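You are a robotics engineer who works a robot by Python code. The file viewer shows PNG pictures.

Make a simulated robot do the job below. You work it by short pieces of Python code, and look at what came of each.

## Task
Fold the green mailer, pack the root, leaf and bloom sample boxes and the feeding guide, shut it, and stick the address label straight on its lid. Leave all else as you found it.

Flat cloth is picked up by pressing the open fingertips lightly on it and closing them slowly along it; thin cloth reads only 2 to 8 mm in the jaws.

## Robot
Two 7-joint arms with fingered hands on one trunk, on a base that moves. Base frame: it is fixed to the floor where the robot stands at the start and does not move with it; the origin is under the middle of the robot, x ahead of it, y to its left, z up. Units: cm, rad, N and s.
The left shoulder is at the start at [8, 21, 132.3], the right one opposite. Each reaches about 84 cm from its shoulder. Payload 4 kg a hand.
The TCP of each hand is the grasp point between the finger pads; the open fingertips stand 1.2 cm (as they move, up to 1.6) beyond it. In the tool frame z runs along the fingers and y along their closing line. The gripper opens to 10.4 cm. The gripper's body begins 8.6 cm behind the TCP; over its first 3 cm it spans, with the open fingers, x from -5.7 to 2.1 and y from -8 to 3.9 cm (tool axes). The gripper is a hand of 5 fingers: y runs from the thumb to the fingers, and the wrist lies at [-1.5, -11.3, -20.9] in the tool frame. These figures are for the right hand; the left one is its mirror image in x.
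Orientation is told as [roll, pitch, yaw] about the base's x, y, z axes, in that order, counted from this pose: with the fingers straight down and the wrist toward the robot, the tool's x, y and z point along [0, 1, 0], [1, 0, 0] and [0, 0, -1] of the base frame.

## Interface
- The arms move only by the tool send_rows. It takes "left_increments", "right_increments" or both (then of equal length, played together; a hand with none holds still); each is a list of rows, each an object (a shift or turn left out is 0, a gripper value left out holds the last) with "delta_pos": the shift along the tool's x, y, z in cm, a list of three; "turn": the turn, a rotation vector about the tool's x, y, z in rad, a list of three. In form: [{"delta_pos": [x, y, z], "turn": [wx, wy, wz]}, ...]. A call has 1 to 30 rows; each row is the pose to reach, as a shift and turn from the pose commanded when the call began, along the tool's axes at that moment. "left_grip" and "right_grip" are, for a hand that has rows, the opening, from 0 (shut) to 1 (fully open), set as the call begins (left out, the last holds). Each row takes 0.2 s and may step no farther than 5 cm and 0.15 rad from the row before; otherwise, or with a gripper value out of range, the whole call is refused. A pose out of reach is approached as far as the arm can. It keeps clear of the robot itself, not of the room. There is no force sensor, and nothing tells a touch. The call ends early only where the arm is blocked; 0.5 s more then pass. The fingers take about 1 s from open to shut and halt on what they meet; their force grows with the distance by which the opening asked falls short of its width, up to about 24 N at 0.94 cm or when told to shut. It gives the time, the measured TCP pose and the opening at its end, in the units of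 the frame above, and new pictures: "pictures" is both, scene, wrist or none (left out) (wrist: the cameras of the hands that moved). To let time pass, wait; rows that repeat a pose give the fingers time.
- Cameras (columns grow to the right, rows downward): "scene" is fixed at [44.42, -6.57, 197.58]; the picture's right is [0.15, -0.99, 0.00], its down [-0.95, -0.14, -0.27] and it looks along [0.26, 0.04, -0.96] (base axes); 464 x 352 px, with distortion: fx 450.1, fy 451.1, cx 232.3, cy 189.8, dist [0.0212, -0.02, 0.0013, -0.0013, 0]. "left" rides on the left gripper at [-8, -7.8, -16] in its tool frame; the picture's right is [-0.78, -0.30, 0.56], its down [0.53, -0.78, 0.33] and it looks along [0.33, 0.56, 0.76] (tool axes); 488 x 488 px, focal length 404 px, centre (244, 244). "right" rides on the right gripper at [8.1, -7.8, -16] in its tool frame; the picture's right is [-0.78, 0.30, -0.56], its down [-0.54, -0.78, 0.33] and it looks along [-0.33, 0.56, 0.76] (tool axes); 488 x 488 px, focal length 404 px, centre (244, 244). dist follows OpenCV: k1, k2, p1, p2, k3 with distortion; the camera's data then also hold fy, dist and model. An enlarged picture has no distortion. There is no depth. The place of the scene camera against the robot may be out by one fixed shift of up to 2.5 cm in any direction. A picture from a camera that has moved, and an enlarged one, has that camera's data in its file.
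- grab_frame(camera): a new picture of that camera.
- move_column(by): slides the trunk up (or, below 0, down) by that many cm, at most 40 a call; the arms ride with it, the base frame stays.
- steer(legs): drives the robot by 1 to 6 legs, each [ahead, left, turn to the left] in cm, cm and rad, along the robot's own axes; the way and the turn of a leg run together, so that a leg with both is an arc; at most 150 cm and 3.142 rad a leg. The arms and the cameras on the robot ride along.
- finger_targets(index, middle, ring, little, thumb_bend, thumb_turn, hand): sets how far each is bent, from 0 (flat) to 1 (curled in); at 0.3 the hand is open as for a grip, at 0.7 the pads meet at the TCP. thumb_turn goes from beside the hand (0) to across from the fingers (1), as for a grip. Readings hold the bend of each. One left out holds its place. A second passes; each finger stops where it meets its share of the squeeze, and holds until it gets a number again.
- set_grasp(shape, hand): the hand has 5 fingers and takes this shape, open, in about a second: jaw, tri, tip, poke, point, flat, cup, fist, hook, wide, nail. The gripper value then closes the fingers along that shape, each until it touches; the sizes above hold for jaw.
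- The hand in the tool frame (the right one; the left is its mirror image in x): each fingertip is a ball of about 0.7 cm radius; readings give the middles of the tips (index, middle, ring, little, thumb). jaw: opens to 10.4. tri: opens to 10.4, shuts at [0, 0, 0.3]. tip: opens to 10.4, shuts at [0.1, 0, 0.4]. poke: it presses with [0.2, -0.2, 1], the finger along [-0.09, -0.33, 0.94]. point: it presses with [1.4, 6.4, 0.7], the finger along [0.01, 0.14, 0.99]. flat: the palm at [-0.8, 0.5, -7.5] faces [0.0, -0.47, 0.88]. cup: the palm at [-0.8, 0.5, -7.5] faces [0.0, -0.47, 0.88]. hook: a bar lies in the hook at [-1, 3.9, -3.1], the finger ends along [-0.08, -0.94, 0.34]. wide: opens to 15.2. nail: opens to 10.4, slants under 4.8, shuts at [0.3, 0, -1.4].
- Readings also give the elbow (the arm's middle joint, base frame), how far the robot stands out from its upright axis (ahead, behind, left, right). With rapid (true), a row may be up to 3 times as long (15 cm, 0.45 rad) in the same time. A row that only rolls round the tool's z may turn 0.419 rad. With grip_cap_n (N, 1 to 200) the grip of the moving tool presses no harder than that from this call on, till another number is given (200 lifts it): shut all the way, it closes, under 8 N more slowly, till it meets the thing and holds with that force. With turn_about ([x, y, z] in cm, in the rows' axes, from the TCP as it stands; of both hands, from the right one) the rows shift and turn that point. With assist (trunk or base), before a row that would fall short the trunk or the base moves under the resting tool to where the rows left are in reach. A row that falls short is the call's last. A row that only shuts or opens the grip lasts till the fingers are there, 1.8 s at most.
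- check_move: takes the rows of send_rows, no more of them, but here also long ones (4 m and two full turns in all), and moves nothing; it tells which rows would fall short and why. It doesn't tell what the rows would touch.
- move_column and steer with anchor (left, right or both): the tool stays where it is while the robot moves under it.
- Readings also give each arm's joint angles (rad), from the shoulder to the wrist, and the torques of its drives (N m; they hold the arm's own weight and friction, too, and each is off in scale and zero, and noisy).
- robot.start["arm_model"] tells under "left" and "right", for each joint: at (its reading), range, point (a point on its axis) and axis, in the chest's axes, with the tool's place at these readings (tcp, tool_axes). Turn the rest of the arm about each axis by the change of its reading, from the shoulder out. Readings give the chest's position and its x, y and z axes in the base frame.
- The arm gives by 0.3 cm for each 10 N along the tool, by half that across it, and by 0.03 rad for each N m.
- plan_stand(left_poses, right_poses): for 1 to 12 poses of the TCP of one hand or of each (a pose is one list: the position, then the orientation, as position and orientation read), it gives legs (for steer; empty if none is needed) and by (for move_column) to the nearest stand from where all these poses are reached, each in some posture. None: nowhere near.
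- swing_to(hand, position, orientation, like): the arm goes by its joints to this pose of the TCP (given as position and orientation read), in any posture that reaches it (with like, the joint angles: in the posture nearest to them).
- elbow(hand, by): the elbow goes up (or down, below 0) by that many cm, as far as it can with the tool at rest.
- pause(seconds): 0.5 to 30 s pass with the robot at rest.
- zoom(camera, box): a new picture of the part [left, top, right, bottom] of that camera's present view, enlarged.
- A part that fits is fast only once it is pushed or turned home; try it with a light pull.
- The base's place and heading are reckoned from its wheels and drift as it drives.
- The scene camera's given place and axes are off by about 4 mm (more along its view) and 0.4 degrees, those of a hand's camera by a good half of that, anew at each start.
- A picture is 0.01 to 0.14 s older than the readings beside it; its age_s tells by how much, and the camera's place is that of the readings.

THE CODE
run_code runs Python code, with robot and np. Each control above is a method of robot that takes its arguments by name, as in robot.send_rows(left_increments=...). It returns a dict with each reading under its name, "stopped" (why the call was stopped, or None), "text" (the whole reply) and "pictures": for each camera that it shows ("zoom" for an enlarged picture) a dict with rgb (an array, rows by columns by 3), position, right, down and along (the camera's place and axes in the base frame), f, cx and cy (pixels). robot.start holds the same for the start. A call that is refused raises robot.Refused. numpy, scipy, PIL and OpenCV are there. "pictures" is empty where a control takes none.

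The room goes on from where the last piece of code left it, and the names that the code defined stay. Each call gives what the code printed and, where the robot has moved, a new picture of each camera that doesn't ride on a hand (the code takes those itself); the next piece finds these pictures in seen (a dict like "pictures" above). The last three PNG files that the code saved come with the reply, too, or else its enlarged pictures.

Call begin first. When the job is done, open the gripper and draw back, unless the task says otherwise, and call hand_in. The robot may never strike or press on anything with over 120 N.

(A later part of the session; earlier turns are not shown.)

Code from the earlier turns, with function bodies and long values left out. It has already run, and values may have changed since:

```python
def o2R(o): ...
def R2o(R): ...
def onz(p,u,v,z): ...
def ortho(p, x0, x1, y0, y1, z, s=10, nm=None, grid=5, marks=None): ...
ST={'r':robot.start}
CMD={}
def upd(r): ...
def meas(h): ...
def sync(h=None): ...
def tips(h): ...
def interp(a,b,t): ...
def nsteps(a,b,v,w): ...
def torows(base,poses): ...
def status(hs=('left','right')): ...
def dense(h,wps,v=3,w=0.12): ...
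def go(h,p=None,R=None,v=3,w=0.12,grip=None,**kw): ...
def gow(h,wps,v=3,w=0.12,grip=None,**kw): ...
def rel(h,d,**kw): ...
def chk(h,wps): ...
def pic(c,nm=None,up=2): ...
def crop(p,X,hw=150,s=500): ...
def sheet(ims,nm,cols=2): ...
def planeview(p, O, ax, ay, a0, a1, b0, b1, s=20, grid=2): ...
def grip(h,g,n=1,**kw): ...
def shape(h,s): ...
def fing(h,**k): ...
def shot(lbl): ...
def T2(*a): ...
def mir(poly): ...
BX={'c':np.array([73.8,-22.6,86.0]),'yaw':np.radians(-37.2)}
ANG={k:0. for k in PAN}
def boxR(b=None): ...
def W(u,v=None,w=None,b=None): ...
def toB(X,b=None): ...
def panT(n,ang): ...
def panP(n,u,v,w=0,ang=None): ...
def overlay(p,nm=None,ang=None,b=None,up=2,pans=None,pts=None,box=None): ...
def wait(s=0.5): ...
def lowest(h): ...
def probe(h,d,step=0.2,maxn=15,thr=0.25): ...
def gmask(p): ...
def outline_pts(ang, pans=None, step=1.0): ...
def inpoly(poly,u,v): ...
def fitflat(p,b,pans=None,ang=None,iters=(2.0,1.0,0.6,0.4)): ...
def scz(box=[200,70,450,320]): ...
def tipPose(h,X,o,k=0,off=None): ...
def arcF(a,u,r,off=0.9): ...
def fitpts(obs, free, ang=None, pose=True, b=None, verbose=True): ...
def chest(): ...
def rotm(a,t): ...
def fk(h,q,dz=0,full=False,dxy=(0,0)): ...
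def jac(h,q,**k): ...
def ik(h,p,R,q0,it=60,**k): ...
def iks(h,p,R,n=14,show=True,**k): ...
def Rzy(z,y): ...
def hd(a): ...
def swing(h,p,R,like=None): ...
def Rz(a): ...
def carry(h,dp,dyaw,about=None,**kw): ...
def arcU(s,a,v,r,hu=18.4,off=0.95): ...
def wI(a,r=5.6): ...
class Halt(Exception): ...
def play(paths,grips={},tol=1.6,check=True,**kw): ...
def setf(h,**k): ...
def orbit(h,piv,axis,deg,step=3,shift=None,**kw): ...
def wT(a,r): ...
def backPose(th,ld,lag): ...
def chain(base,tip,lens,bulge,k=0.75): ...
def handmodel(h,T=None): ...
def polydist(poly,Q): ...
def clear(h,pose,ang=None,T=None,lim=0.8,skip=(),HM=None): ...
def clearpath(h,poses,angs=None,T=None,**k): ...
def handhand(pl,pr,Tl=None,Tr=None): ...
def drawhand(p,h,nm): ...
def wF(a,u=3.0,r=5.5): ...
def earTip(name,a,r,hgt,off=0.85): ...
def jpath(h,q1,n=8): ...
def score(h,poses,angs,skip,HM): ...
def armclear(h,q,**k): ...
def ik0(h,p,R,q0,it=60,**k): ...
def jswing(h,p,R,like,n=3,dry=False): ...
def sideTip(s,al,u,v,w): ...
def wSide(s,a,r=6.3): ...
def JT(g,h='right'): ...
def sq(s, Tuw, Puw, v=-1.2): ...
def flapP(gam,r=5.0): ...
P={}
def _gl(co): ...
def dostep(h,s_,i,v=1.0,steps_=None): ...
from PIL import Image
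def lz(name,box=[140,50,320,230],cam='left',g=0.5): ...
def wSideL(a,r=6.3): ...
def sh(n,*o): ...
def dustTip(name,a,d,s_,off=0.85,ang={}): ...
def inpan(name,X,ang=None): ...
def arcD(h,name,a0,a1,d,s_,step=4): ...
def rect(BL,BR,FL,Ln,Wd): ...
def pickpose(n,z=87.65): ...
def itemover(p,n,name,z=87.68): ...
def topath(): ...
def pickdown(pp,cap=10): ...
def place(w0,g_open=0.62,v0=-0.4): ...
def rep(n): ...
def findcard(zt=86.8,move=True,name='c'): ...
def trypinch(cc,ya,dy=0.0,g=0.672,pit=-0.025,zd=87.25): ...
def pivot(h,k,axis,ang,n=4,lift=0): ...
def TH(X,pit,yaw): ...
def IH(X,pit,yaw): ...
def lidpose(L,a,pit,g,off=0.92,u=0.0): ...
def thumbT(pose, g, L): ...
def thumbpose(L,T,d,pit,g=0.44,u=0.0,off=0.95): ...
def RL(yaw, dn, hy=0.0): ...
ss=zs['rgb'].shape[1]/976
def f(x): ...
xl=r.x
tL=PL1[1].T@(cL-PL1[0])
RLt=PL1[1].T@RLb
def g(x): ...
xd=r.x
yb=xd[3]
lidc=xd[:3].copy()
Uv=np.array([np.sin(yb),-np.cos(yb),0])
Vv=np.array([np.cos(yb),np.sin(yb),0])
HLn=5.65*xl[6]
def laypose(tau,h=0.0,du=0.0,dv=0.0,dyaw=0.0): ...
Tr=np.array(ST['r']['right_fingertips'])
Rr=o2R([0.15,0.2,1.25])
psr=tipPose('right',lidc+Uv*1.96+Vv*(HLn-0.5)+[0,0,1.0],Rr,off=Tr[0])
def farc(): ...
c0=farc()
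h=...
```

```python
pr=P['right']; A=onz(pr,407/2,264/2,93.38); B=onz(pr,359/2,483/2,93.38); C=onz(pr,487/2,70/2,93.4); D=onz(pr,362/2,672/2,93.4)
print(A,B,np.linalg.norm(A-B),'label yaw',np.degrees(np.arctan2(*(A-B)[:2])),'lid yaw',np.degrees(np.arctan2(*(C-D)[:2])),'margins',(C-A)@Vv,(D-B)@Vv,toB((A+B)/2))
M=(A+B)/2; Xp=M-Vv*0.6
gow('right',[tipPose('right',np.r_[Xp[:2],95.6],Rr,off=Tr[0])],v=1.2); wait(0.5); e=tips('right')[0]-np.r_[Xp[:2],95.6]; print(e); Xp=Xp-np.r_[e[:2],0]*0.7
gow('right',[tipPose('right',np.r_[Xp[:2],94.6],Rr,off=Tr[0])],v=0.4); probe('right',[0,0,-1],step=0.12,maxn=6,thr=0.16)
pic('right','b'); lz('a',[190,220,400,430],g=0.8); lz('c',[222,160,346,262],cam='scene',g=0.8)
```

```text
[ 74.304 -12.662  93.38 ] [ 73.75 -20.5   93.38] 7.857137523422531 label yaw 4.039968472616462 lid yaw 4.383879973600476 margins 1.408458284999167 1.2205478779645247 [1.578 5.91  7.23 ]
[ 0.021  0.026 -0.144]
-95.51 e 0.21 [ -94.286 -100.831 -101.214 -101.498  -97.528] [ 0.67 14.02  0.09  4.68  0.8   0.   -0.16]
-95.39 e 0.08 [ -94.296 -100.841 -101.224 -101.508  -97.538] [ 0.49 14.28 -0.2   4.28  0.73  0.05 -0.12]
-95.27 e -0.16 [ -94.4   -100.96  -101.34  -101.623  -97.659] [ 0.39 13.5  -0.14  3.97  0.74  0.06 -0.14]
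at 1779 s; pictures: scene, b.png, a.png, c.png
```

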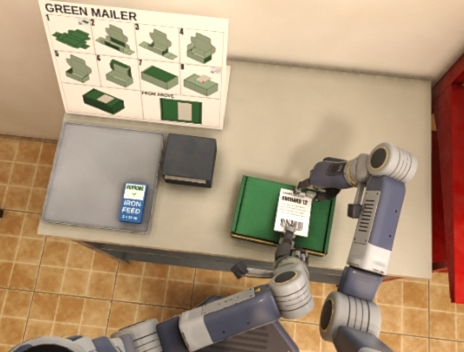

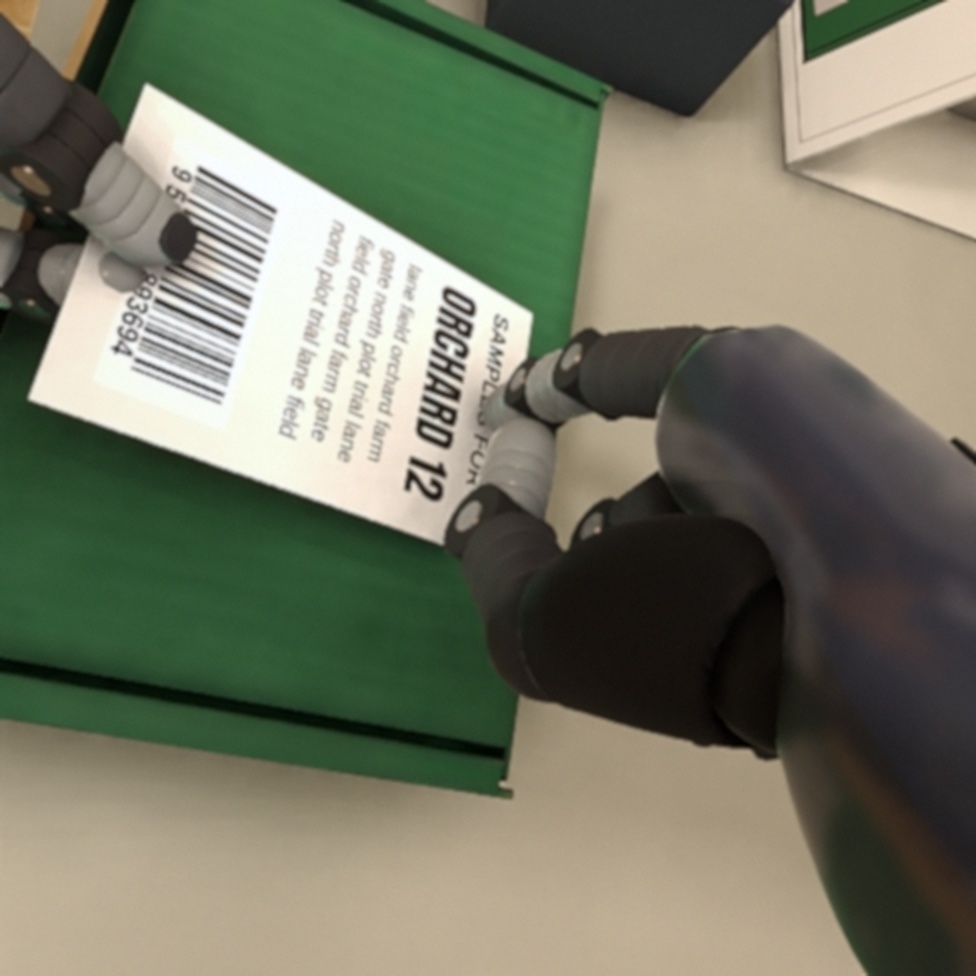

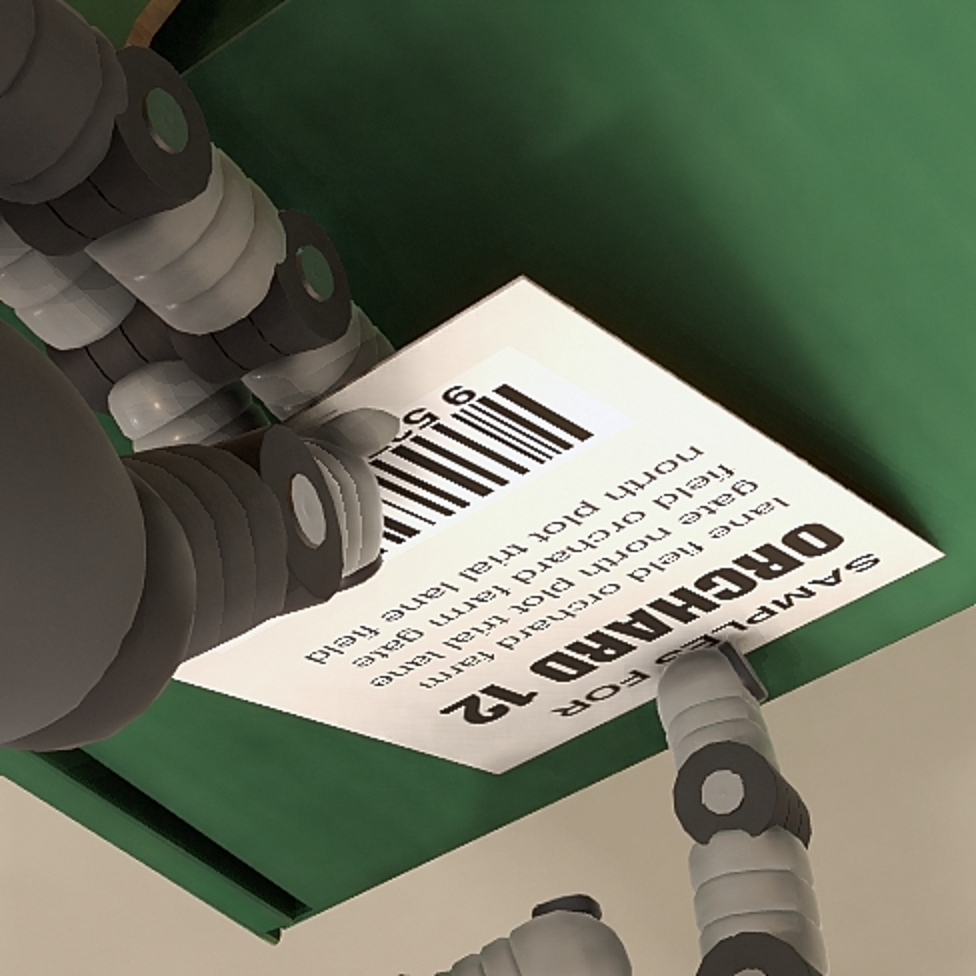

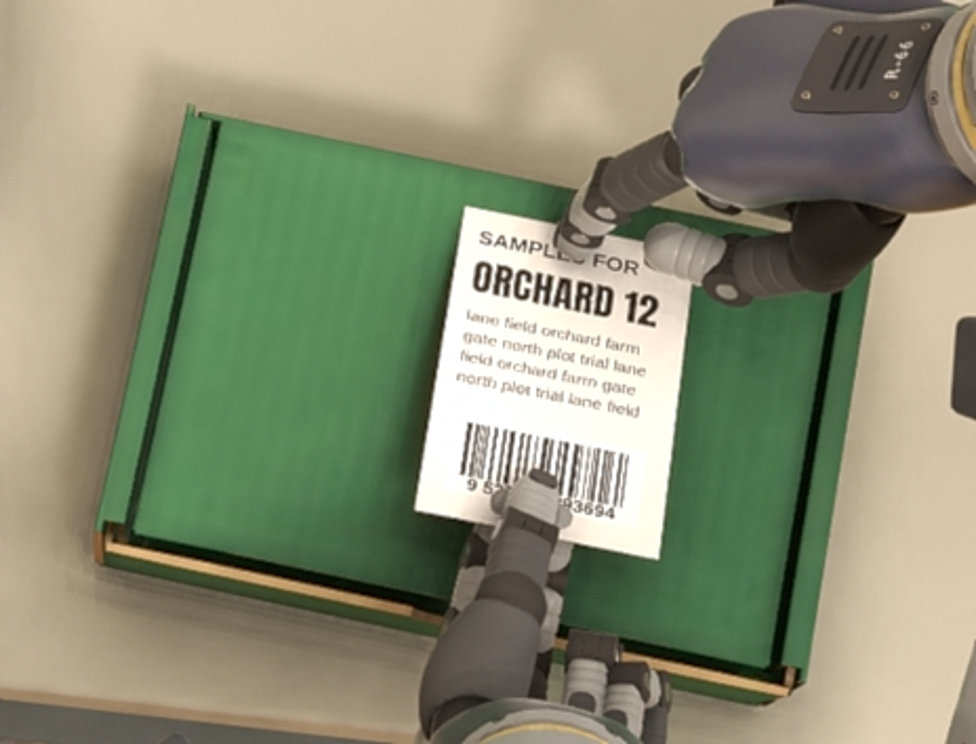

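```python
rel('right',[0,0,-0.12],v=0.3); print(ST['r']['left_bend'])
t=setf('left',thumb_bend=0.55); print(np.round(t,2).tolist(),np.round(toB(tips('left')),2).tolist())
tm=t[:2].mean(0); p0,R0_=CMD['left']; X0=p0+R0_@tm; b0=toB(X0); print(b0)
def fpose(v,w,dt):
    R=rotm(-Uv,dt)@R0_; return (W(b0[0],v,w)-R@tm,R)
pthL=[fpose(b0[1]-0.25,b0[2]-0.5,0.15),fpose(b0[1]-0.6,8.35,0.33),fpose(-6.0,8.2,0.36),fpose(-7.0,8.35,0.36),fpose(-9,9.5,0.3)]
for p_ in pthL: print(np.round(p_[0],1),np.round(p_[1][:,2],2),clear('left',p_,lim=0.6))
print(chk('left',pthL)[:60]); pic('right','b'); lz('a',[190,220,400,430],g=0.8)
```

```text
[0.7, 0.7, 1.0, 1.0, 0.7, 1.0]
[[-0.82, 0.54, 0.51], [0.87, 0.65, 0.41], [2.51, -0.45, -6.49], [3.65, -0.69, -6.98], [0.3, -2.44, 0.42]] [[0.61, -4.32, 9.79], [2.3, -4.5, 9.78], [3.67, -10.43, 13.57], [4.78, -10.81, 14.03], [1.67, -3.25, 12.59]]
[ 1.485 -4.418  9.88 ]
[ 63.4 -15.7  96.3] [ 0.84 -0.09 -0.53] {('middle2', 'front'): 0.5, ('middle2', 'lid'): 0.5, ('middle3', 'lid'): 0.6}
[ 63.2 -15.7  95.2] [ 0.74 -0.09 -0.67] {('middle2', 'front'): 0.0, ('middle3', 'front'): 0.4, ('index3', 'lid'): 0.5, ('middle2', 'lid'): -0.2, ('middle3', 'lid'): -0.2, ('middle2', 'tuck'): -0.1, ('middle3', 'tuck'): -0.1}
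[ 62.2 -15.6  95.1] [ 0.72 -0.08 -0.69] {('middle2', 'front'): -0.3, ('middle3', 'front'): -0.3, ('index3', 'lid'): 0.3, ('middle2', 'lid'): 0.3, ('middle3', 'lid'): 0.1, ('middle2', 'tuck'): 0.3, ('middle3', 'tuck'): 0.2}
[ 61.2 -15.6  95.2] [ 0.72 -0.08 -0.69] {('middle2', 'front'): 0.3, ('middle3', 'front'): 0.2, ('index3', 'lid'): 0.5, ('index3', 'tuck'): 0.6}
[ 59.2 -15.4  96.4] [ 0.76 -0.09 -0.65] {}
every row is in reach
left fingertips at the last pose, as n
at 1783 s; pictures: scene, b.png, a.png
```

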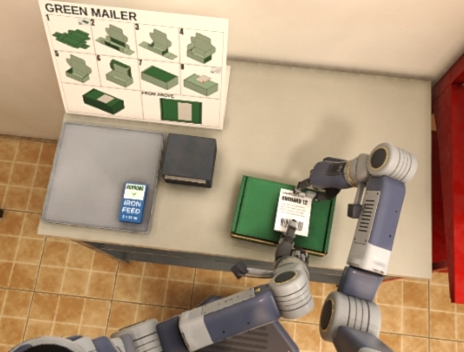

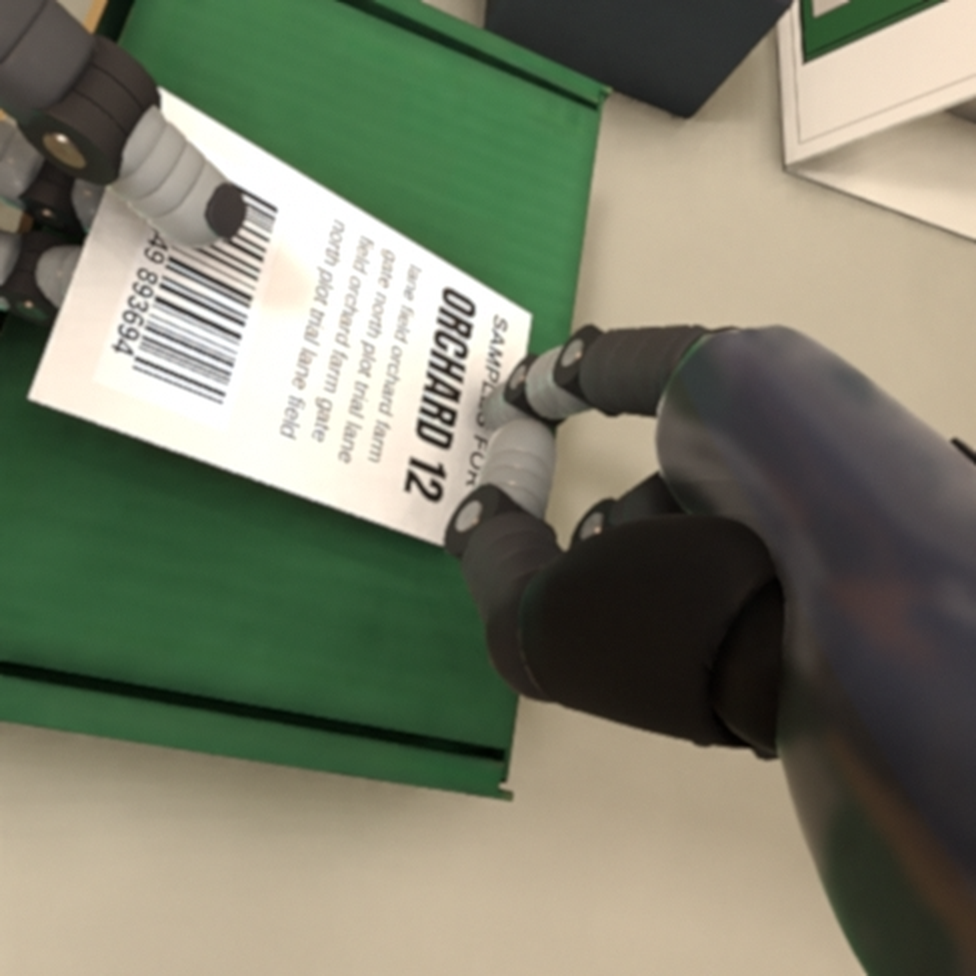

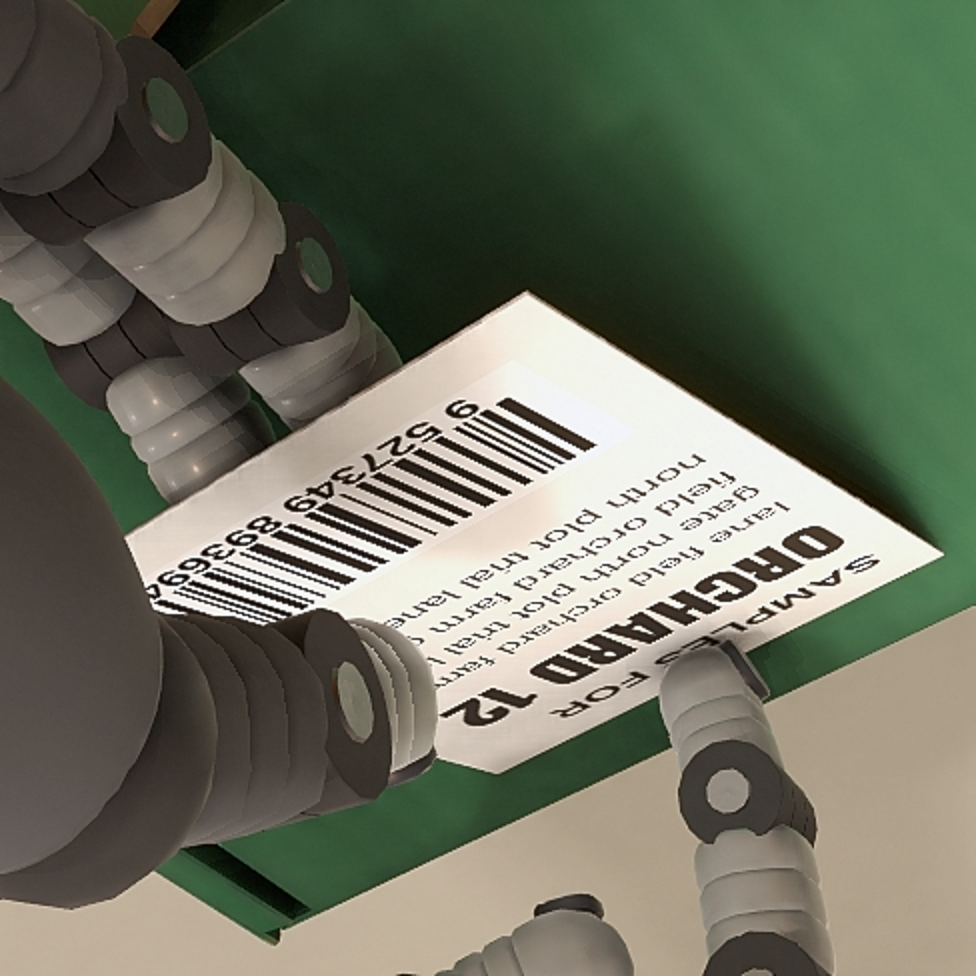

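```python
pthL=[fpose(b0[1]-0.2,b0[2]-0.45,0.15),fpose(b0[1]-0.45,8.8,0.33)]
dl=dense('left',pthL,0.2,0.04); pR,RR=CMD['right']; dr=[(pR+[0,0,-0.1*(i+1)/len(dl)],RR) for i in range(len(dl))]
play({'left':dl,'right':dr}); wait(0.5); print(np.round(tips('right')[0],2),ST['r']['right_joint torques'])
pic('right','b'); lz('a',[190,220,400,430],g=0.8); lz('c',[222,160,346,262],cam='scene',g=0.8)
```

```text
[ 73.37 -16.53  94.23] [0.48, 12.85, -0.41, 3.7, 0.31, 0.16, -0.14]
at 1785 s; pictures: scene, b.png, a.png, c.png
```

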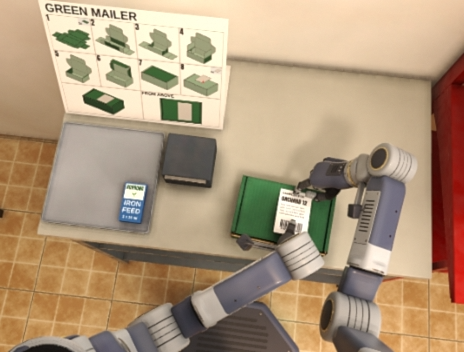

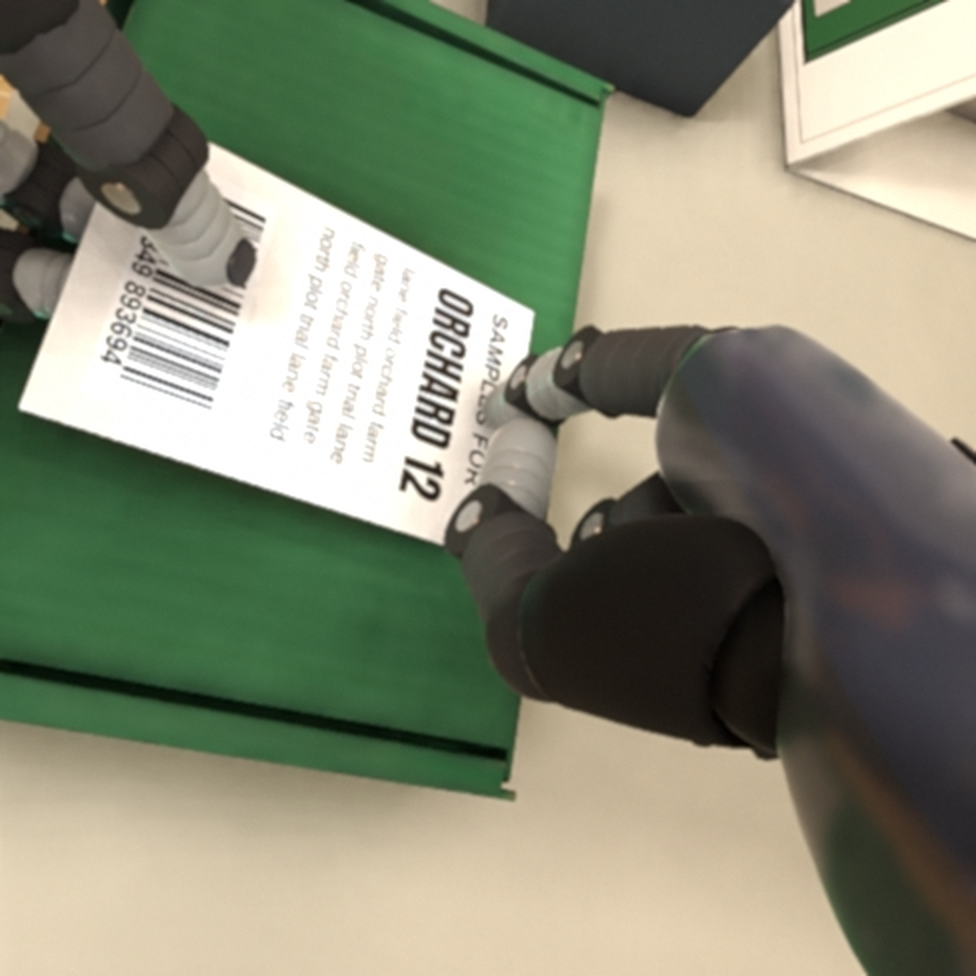

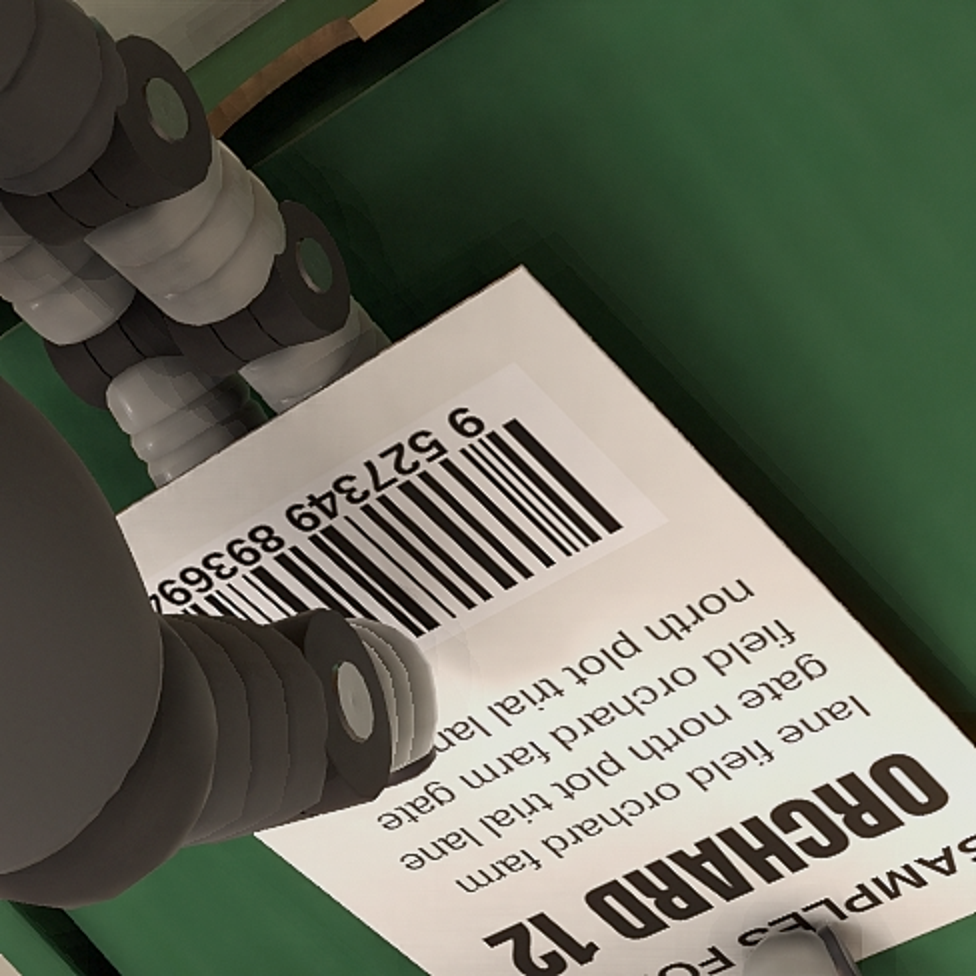

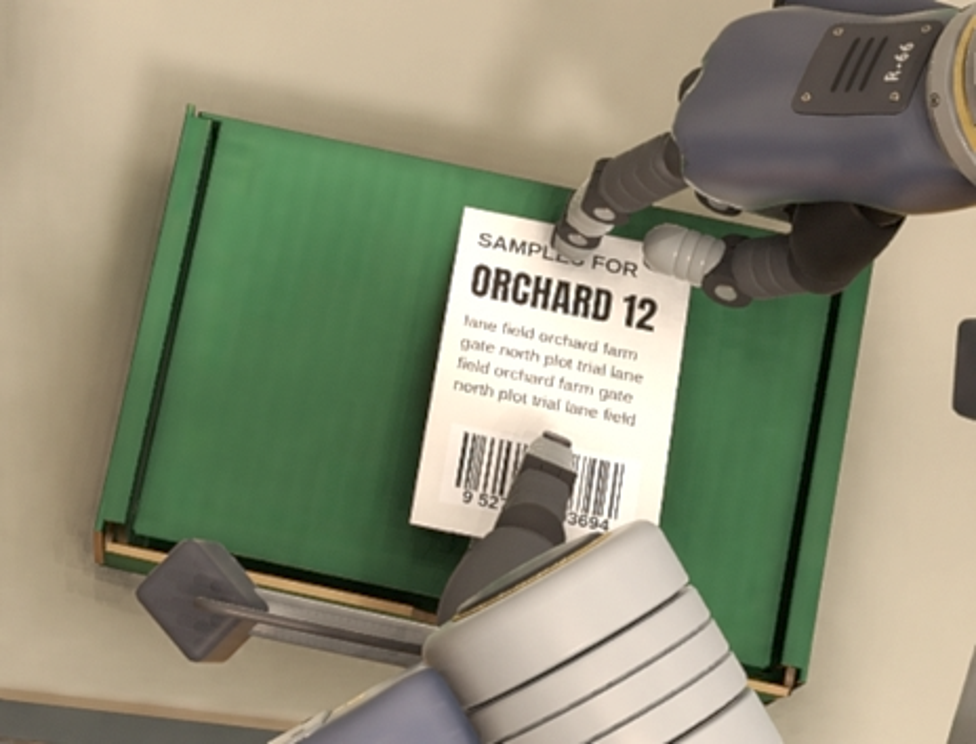

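```python
pthL=[fpose(-6.0,8.75,0.35),fpose(-7.2,8.8,0.35)]
dl=dense('left',pthL,0.2,0.04); pR,RR=CMD['right']; dr=[(pR+[0,0,-0.12*(i+1)/len(dl)],RR) for i in range(len(dl))]
play({'left':dl,'right':dr}); wait(0.5); print(np.round(tips('right')[0],2),ST['r']['right_joint torques'])
pic('left','a')
gow('left',[fpose(-10,11,0.25),(W(-16,-11,15),RL(yb,0.35))],v=1.5); wait(0.5)
pic('right','b'); zs=lz('c',[222,160,346,262],cam='scene',g=0.8)
```

```text
[ 73.54 -16.64  94.13] [-0.19, 11.75, -0.83, 3.28, 0.47, 0.28, -0.09]
at 1794 s; pictures: scene, a.png, b.png, c.png
```

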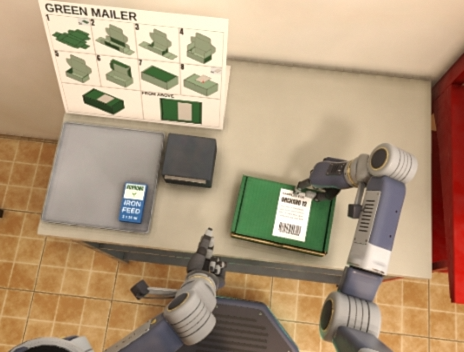

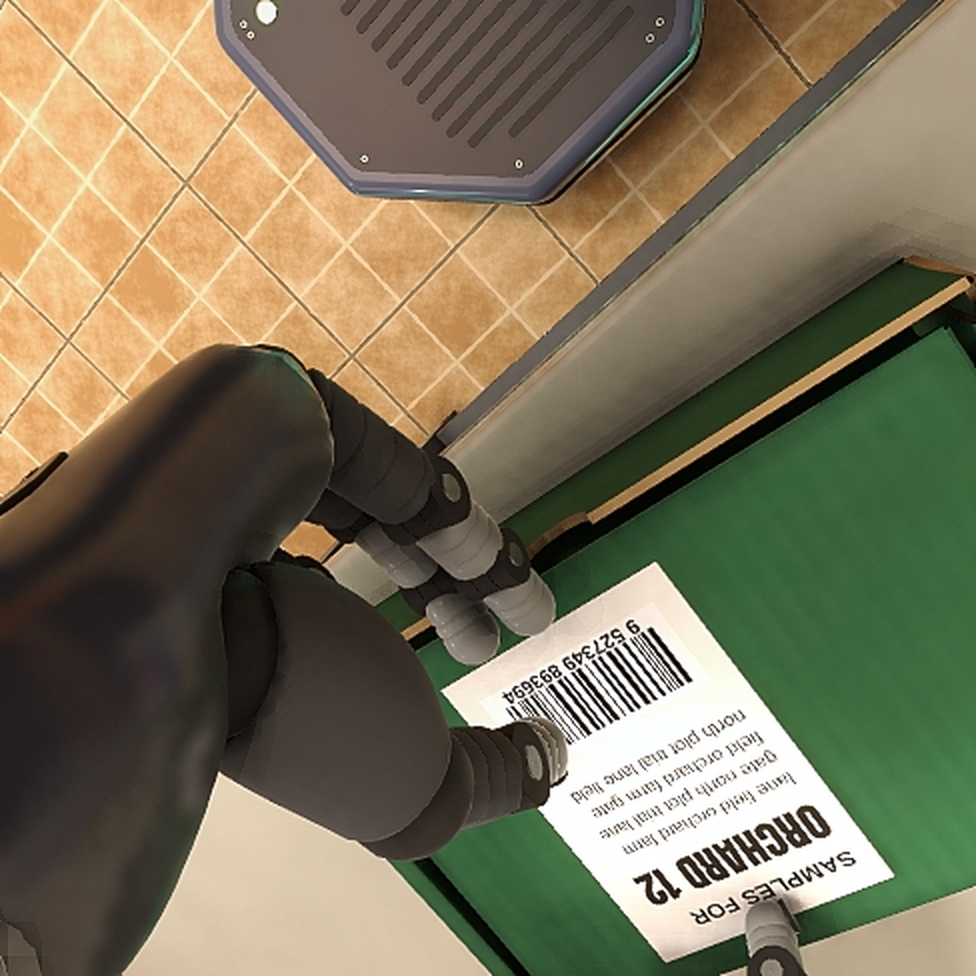

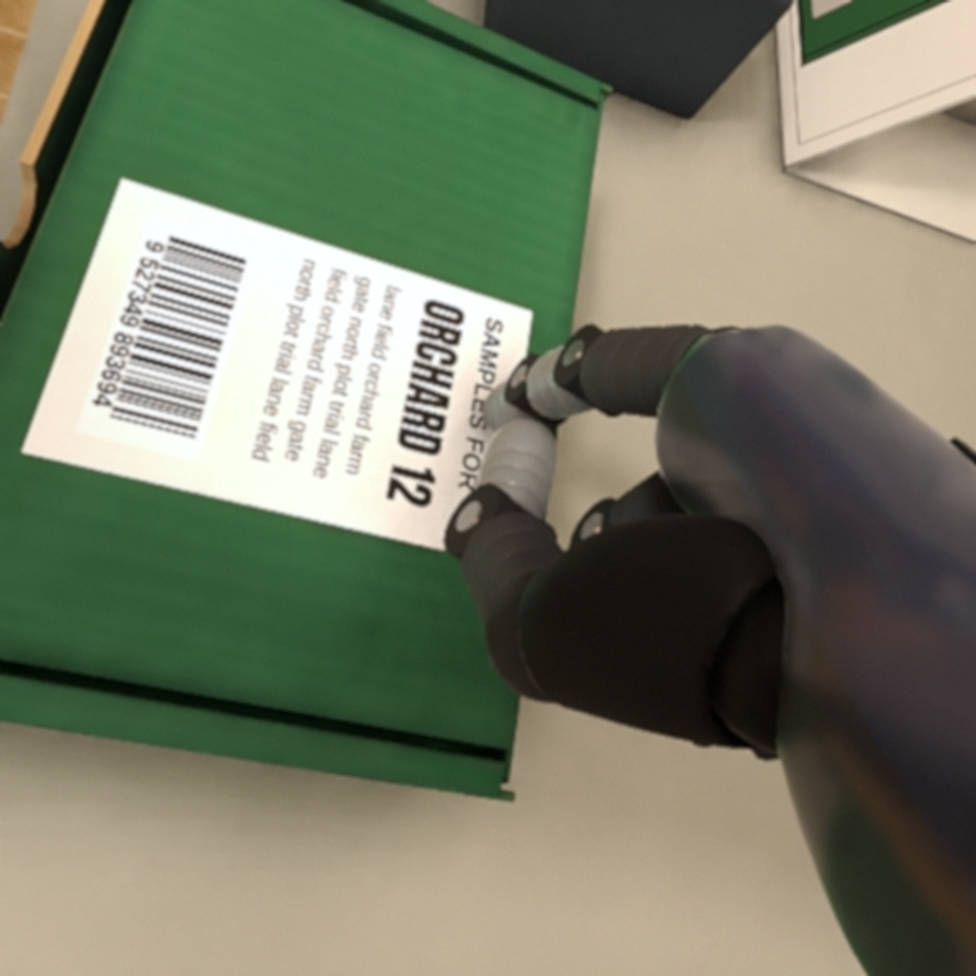

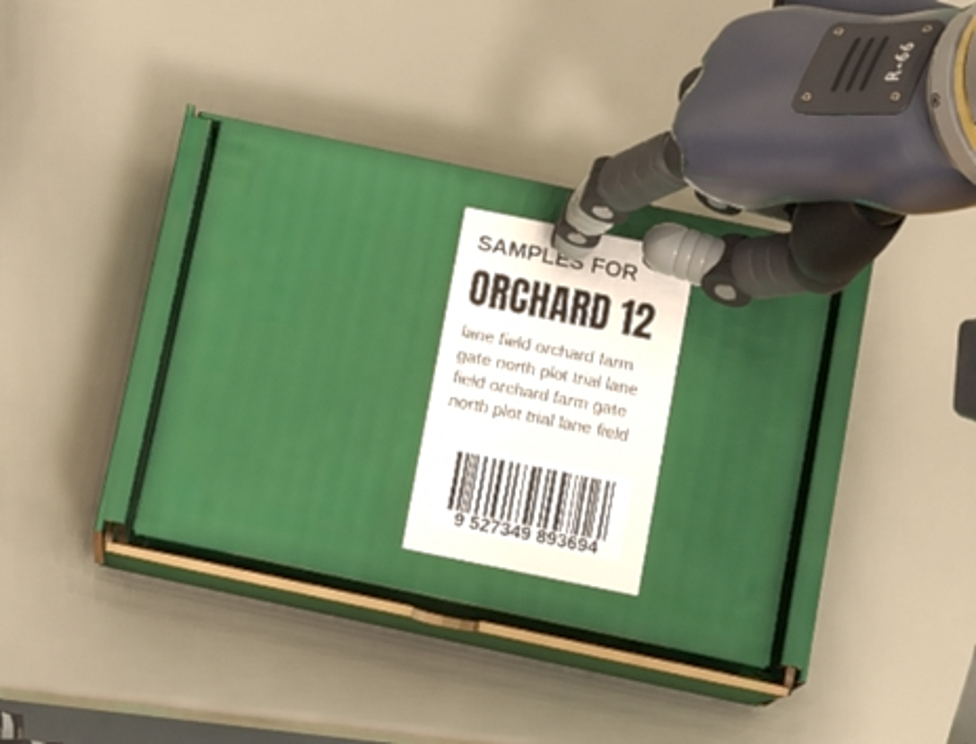

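```python
Lc=M-Vv*5.75; zl_=lambda v:93.22+0.030*v   # lid height along the label
rel('right',[0,0,1.5],v=0.5); wait(0.5); t0=ST['r']['right_joint torques'][1]
def press(du,dv,depth=0.5):
    X=Lc+Uv*du+Vv*dv; z0=zl_(dv)+0.78
    gow('right',[tipPose('right',np.r_[X[:2],z0+1.2],Rr,off=Tr[0])],v=1.5); tq=ST['r']['right_joint torques'][1]
    gow('right',[tipPose('right',np.r_[X[:2],z0],Rr,off=Tr[0]),tipPose('right',np.r_[X[:2],z0-depth],Rr,off=Tr[0])],v=0.25); wait(1.5)
    print((du,dv),np.round(tips('right')[0],2),'err z %.2f'%(meas('right')[0]-CMD['right'][0])[2],'dtq %.1f'%(tq-ST['r']['right_joint torques'][1]))
    gow('right',[tipPose('right',np.r_[X[:2],z0+1.2],Rr,off=Tr[0])],v=0.6)
press(0,0,0.7); press(0,-4,0.7)
pic('right','b'); zs=lz('c',[222,160,346,262],cam='scene',g=0.8)
```

```text
(0, 0) [ 68.32 -16.28  93.9 ] err z 0.36 dtq 5.1
(0, -4) [ 64.2  -15.87  93.74] err z 0.46 dtq 4.2
at 1807 s; pictures: scene, b.png, c.png
```

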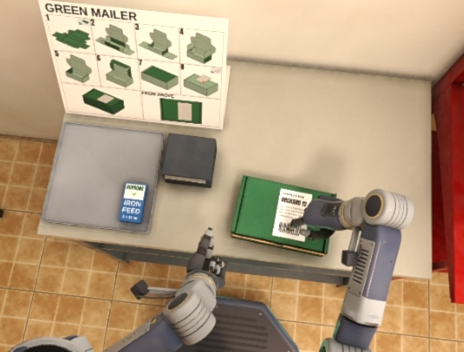

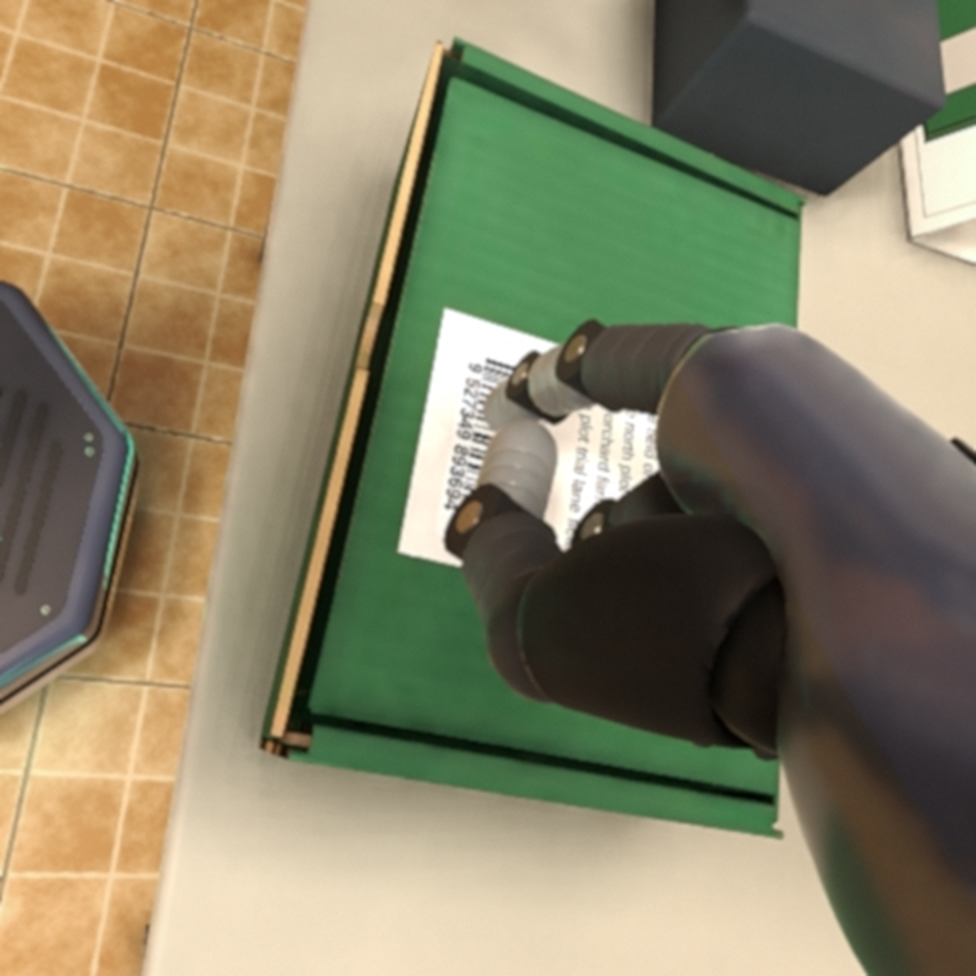

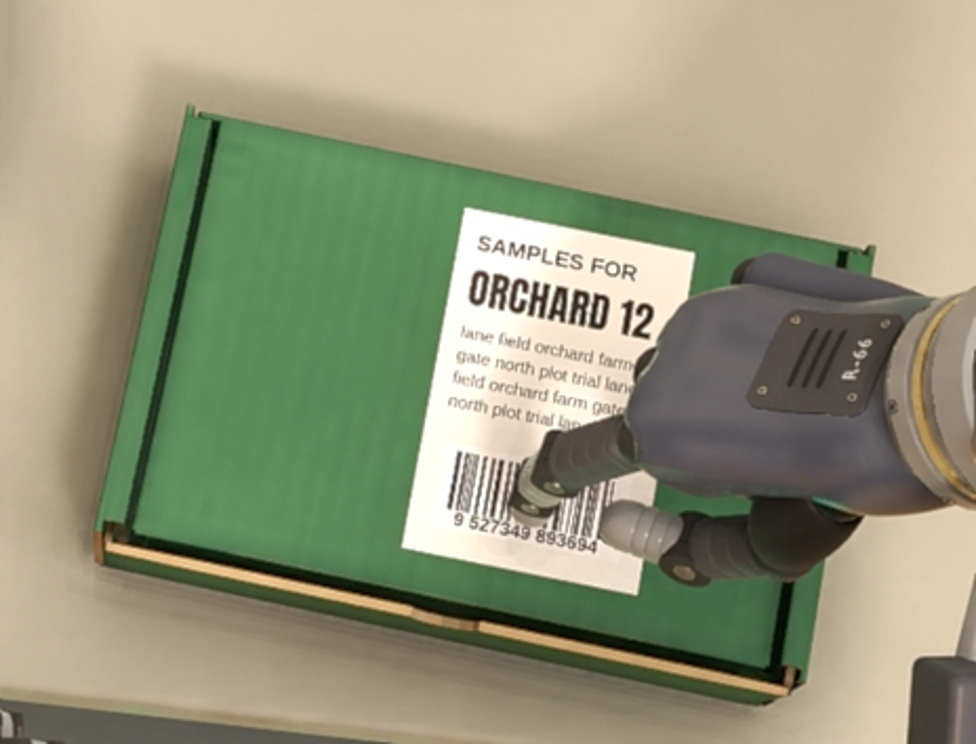

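```python
for du,dv in [(-2.7,-4.6),(2.7,-4.6),(2.7,0),(-2.7,0),(-2.7,4.6),(2.7,4.6),(0,3.5)]: press(du,dv,0.55)
zs0=lz('a',[222,160,346,262],cam='scene',g=0.8)
X=Lc+Vv*3.5+Uv*1.5; z0=zl_(3.5)+0.78
gow('right',[tipPose('right',np.r_[X[:2],z0+1.0],Rr,off=Tr[0]),tipPose('right',np.r_[X[:2],z0-0.1],Rr,off=Tr[0])],v=0.3); wait(0.5); print(tips('right')[0],ST['r']['right_joint torques'])
rel('right',Uv*0.5,v=0.15); wait(0.5); print(tips('right')[0],ST['r']['right_joint torques'])
rel('right',[0,0,1.5],v=0.4); gow('right',[tipPose('right',W(14,5,13),Rr,off=Tr[0])],v=2); wait(0.5)
zs=lz('c',[222,160,346,262],cam='scene',g=0.8)
```

```text
(-2.7, -4.6) [ 63.99 -13.05  93.76] err z 0.27 dtq 1.3
(2.7, -4.6) [ 63.4  -18.65  93.67] err z 0.24 dtq 2.0
(2.7, 0) [ 68.09 -19.06  93.87] err z 0.32 dtq 3.1
(-2.7, 0) [ 68.3  -13.68  93.96] err z 0.29 dtq 2.5
(-2.7, 4.6) [ 73.01 -13.79  94.05] err z 0.47 dtq 1.6
(2.7, 4.6) [ 72.65 -19.18  94.06] err z 0.38 dtq 3.5
(0, 3.5) [ 71.84 -16.51  93.96] err z 0.25 dtq 3.3
[ 71.901 -17.831  94.015] [0.34, 13.17, -0.33, 4.17, 0.68, 0.09, -0.12]
[ 71.534 -18.606  94.044] [0.4, 12.88, -0.49, 4.15, 0.67, 0.07, -0.11]
at 1853 s; pictures: scene, a.png, c.png
```

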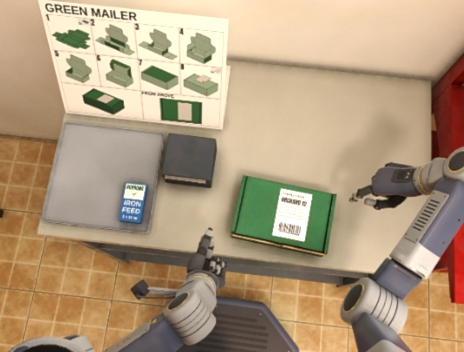

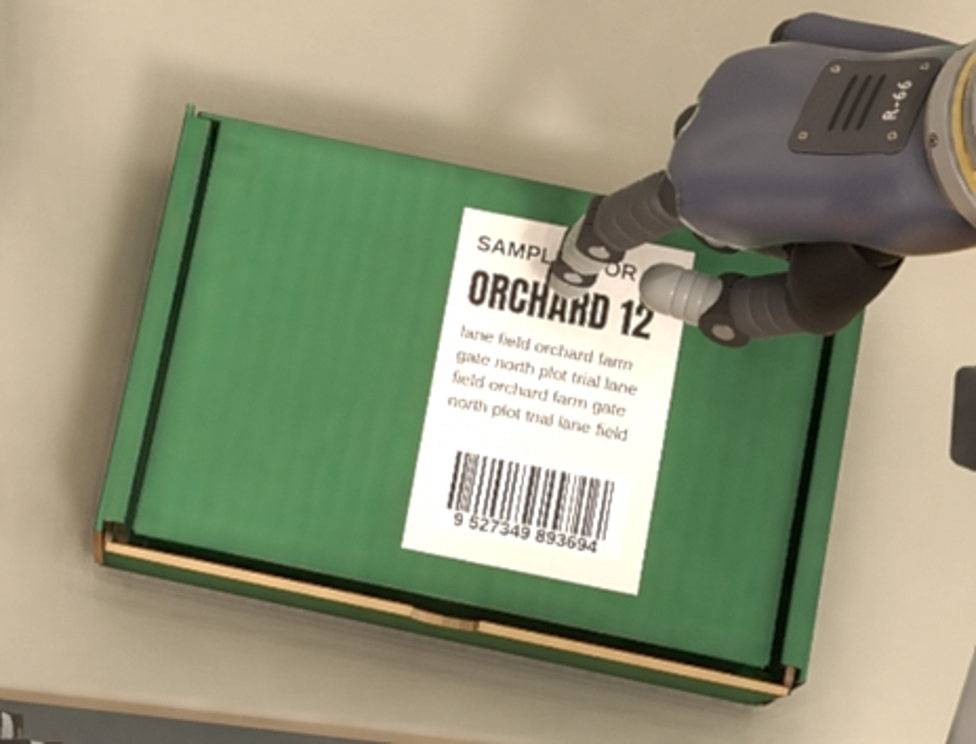

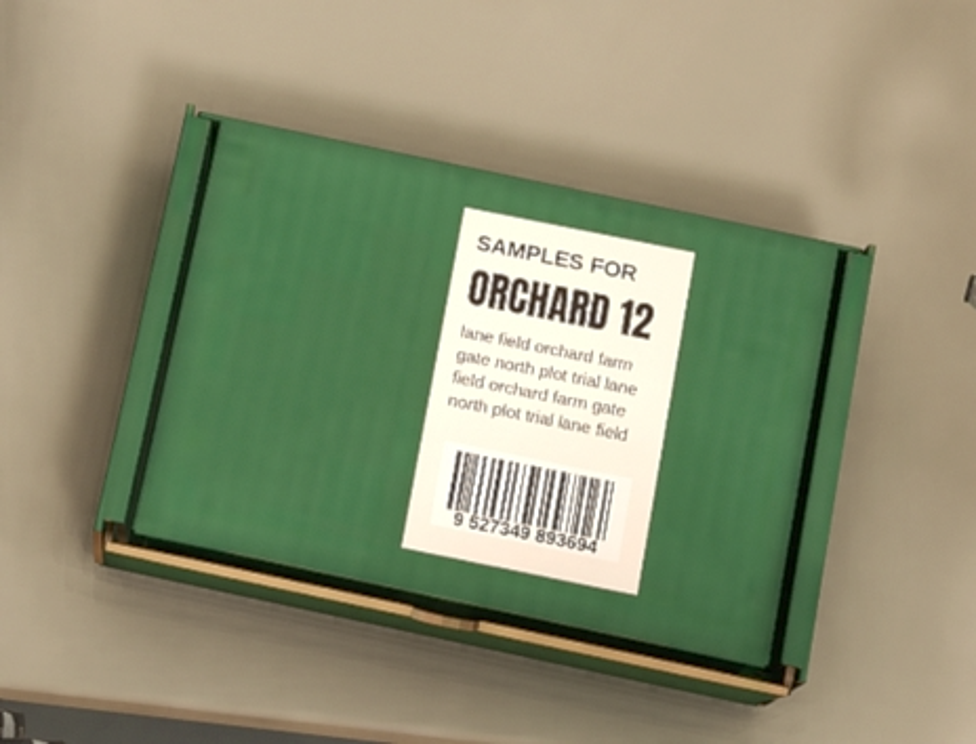

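```python
X=Lc+Vv*0.5; z0=zl_(0.5)+0.78
gow('right',[tipPose('right',np.r_[X[:2],z0+2.0],Rr,off=Tr[0])],v=2); gow('right',[tipPose('right',np.r_[X[:2],z0-0.3],Rr,off=Tr[0])],v=0.3); wait(0.5); print(tips('right')[0],ST['r']['right_joint torques'])
rel('right',Uv*0.6,v=0.15); wait(0.5); print(tips('right')[0],ST['r']['right_joint torques'])
rel('right',[0,0,1.5],v=0.4); gow('right',[tipPose('right',W(15,5,13),Rr,off=Tr[0])],v=2); wait(0.5)
zs=lz('c',[222,160,346,262],cam='scene',g=0.8)
```

```text
[ 68.801 -16.204  93.844] [0.39, 11.37, -0.2, 3.47, 0.3, 0.63, -0.12]
[ 68.867 -16.574  93.885] [0.78, 9.82, 0.02, 3.7, -0.06, -0.02, -0.14]
at 1863 s; pictures: scene, c.png
```

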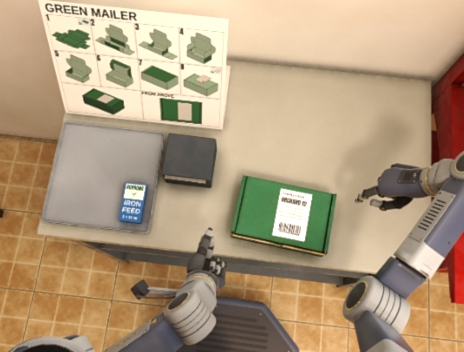

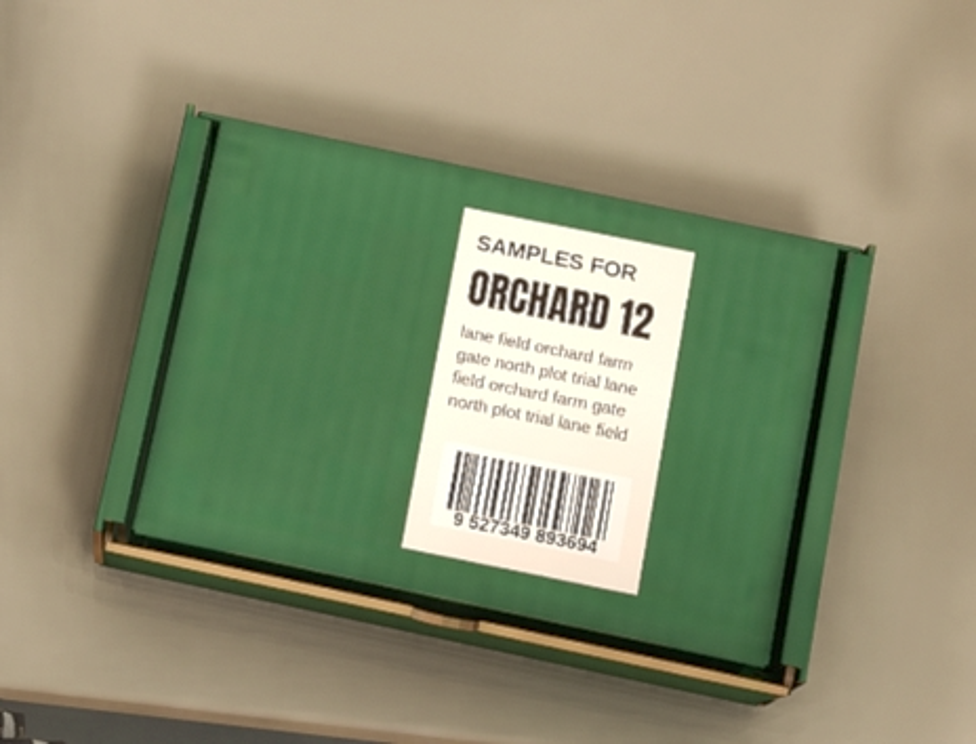

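```python
gow('left',[(W(-16,-13,17),RL(yb-0.35,0.3))],v=1.5); wait(0.5); pic('left','a')
gow('right',[(np.array([66,-38,104.]),o2R([0,-0.2,0.7])),(np.array([54,-38,106.]),o2R([0,-0.3,0.4]))],v=2.5)
shape('right','jaw'); grip('right',1.0,grip_cap_n=200)
gow('left',[(np.array([53,14,107.]),RL(-0.2,0.35))],v=2); shape('left','jaw'); grip('left',1.0,grip_cap_n=200); wait(10); status()
s0=np.asarray(robot.start['pictures']['scene']['rgb']).astype('uint8'); s1=np.asarray(pic('scene','')['rgb']).astype('uint8')
Image.fromarray(np.hstack([s0,s1])).resize((1856,704),Image.LANCZOS).save('b.png')
zs=lz('c',[222,160,346,262],cam='scene',g=0.8)
for n,pts in (('label',[[465,208],[694,253],[638,595],[402,548]]),('lid',[[221,122],[839,250],[767,668],[132,536]])):
    X=np.array([onz(zs,u*ss,v*ss,z) for (u,v),z in zip(pts,[93.4,93.4,93.05,93.05])]); a=(X[0]-X[1]+X[3]-X[2])[:2]; b=(X[0]-X[3]+X[1]-X[2])[:2]
    print(n,np.round(toB(X.mean(0)),2),'yaw %.2f %.2f'%(-np.degrees(np.arctan2(*a)),np.degrees(np.arctan2(b[1],b[0]))))
```

```text
Traceback (most recent call last):
  File "code276", line 4, in <module>
    gow('left',[(np.array([53,14,107.]),RL(-0.2,0.35))],v=2); shape('left','jaw'); grip('left',1.0,grip_cap_n=200); wait(10); status()
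    ~~~^^^^^^^^^^^^^^^^^^^^^^^^^^^^^^^^^^^^^^^^^^^^^^^^^^^^^
  File "code6", line 57, in gow
    return play({h:dense(h,wps,v,w)},{h:grip},**kw)
  File "code53", line 20, in play
    raise Halt('STOPPED '+str(r['stopped'])+' | '+' / '.join(l for l in r['text'].split('\n') if 'short' in l or 'block' in l))
Halt: STOPPED None | left hand out of reach, approached as far as the arm can: row 7 (row 7: the arm would meet the robot's body; short by 0.3 cm and 0.0 rad)
at 1871 s; pictures: scene, a.png
```

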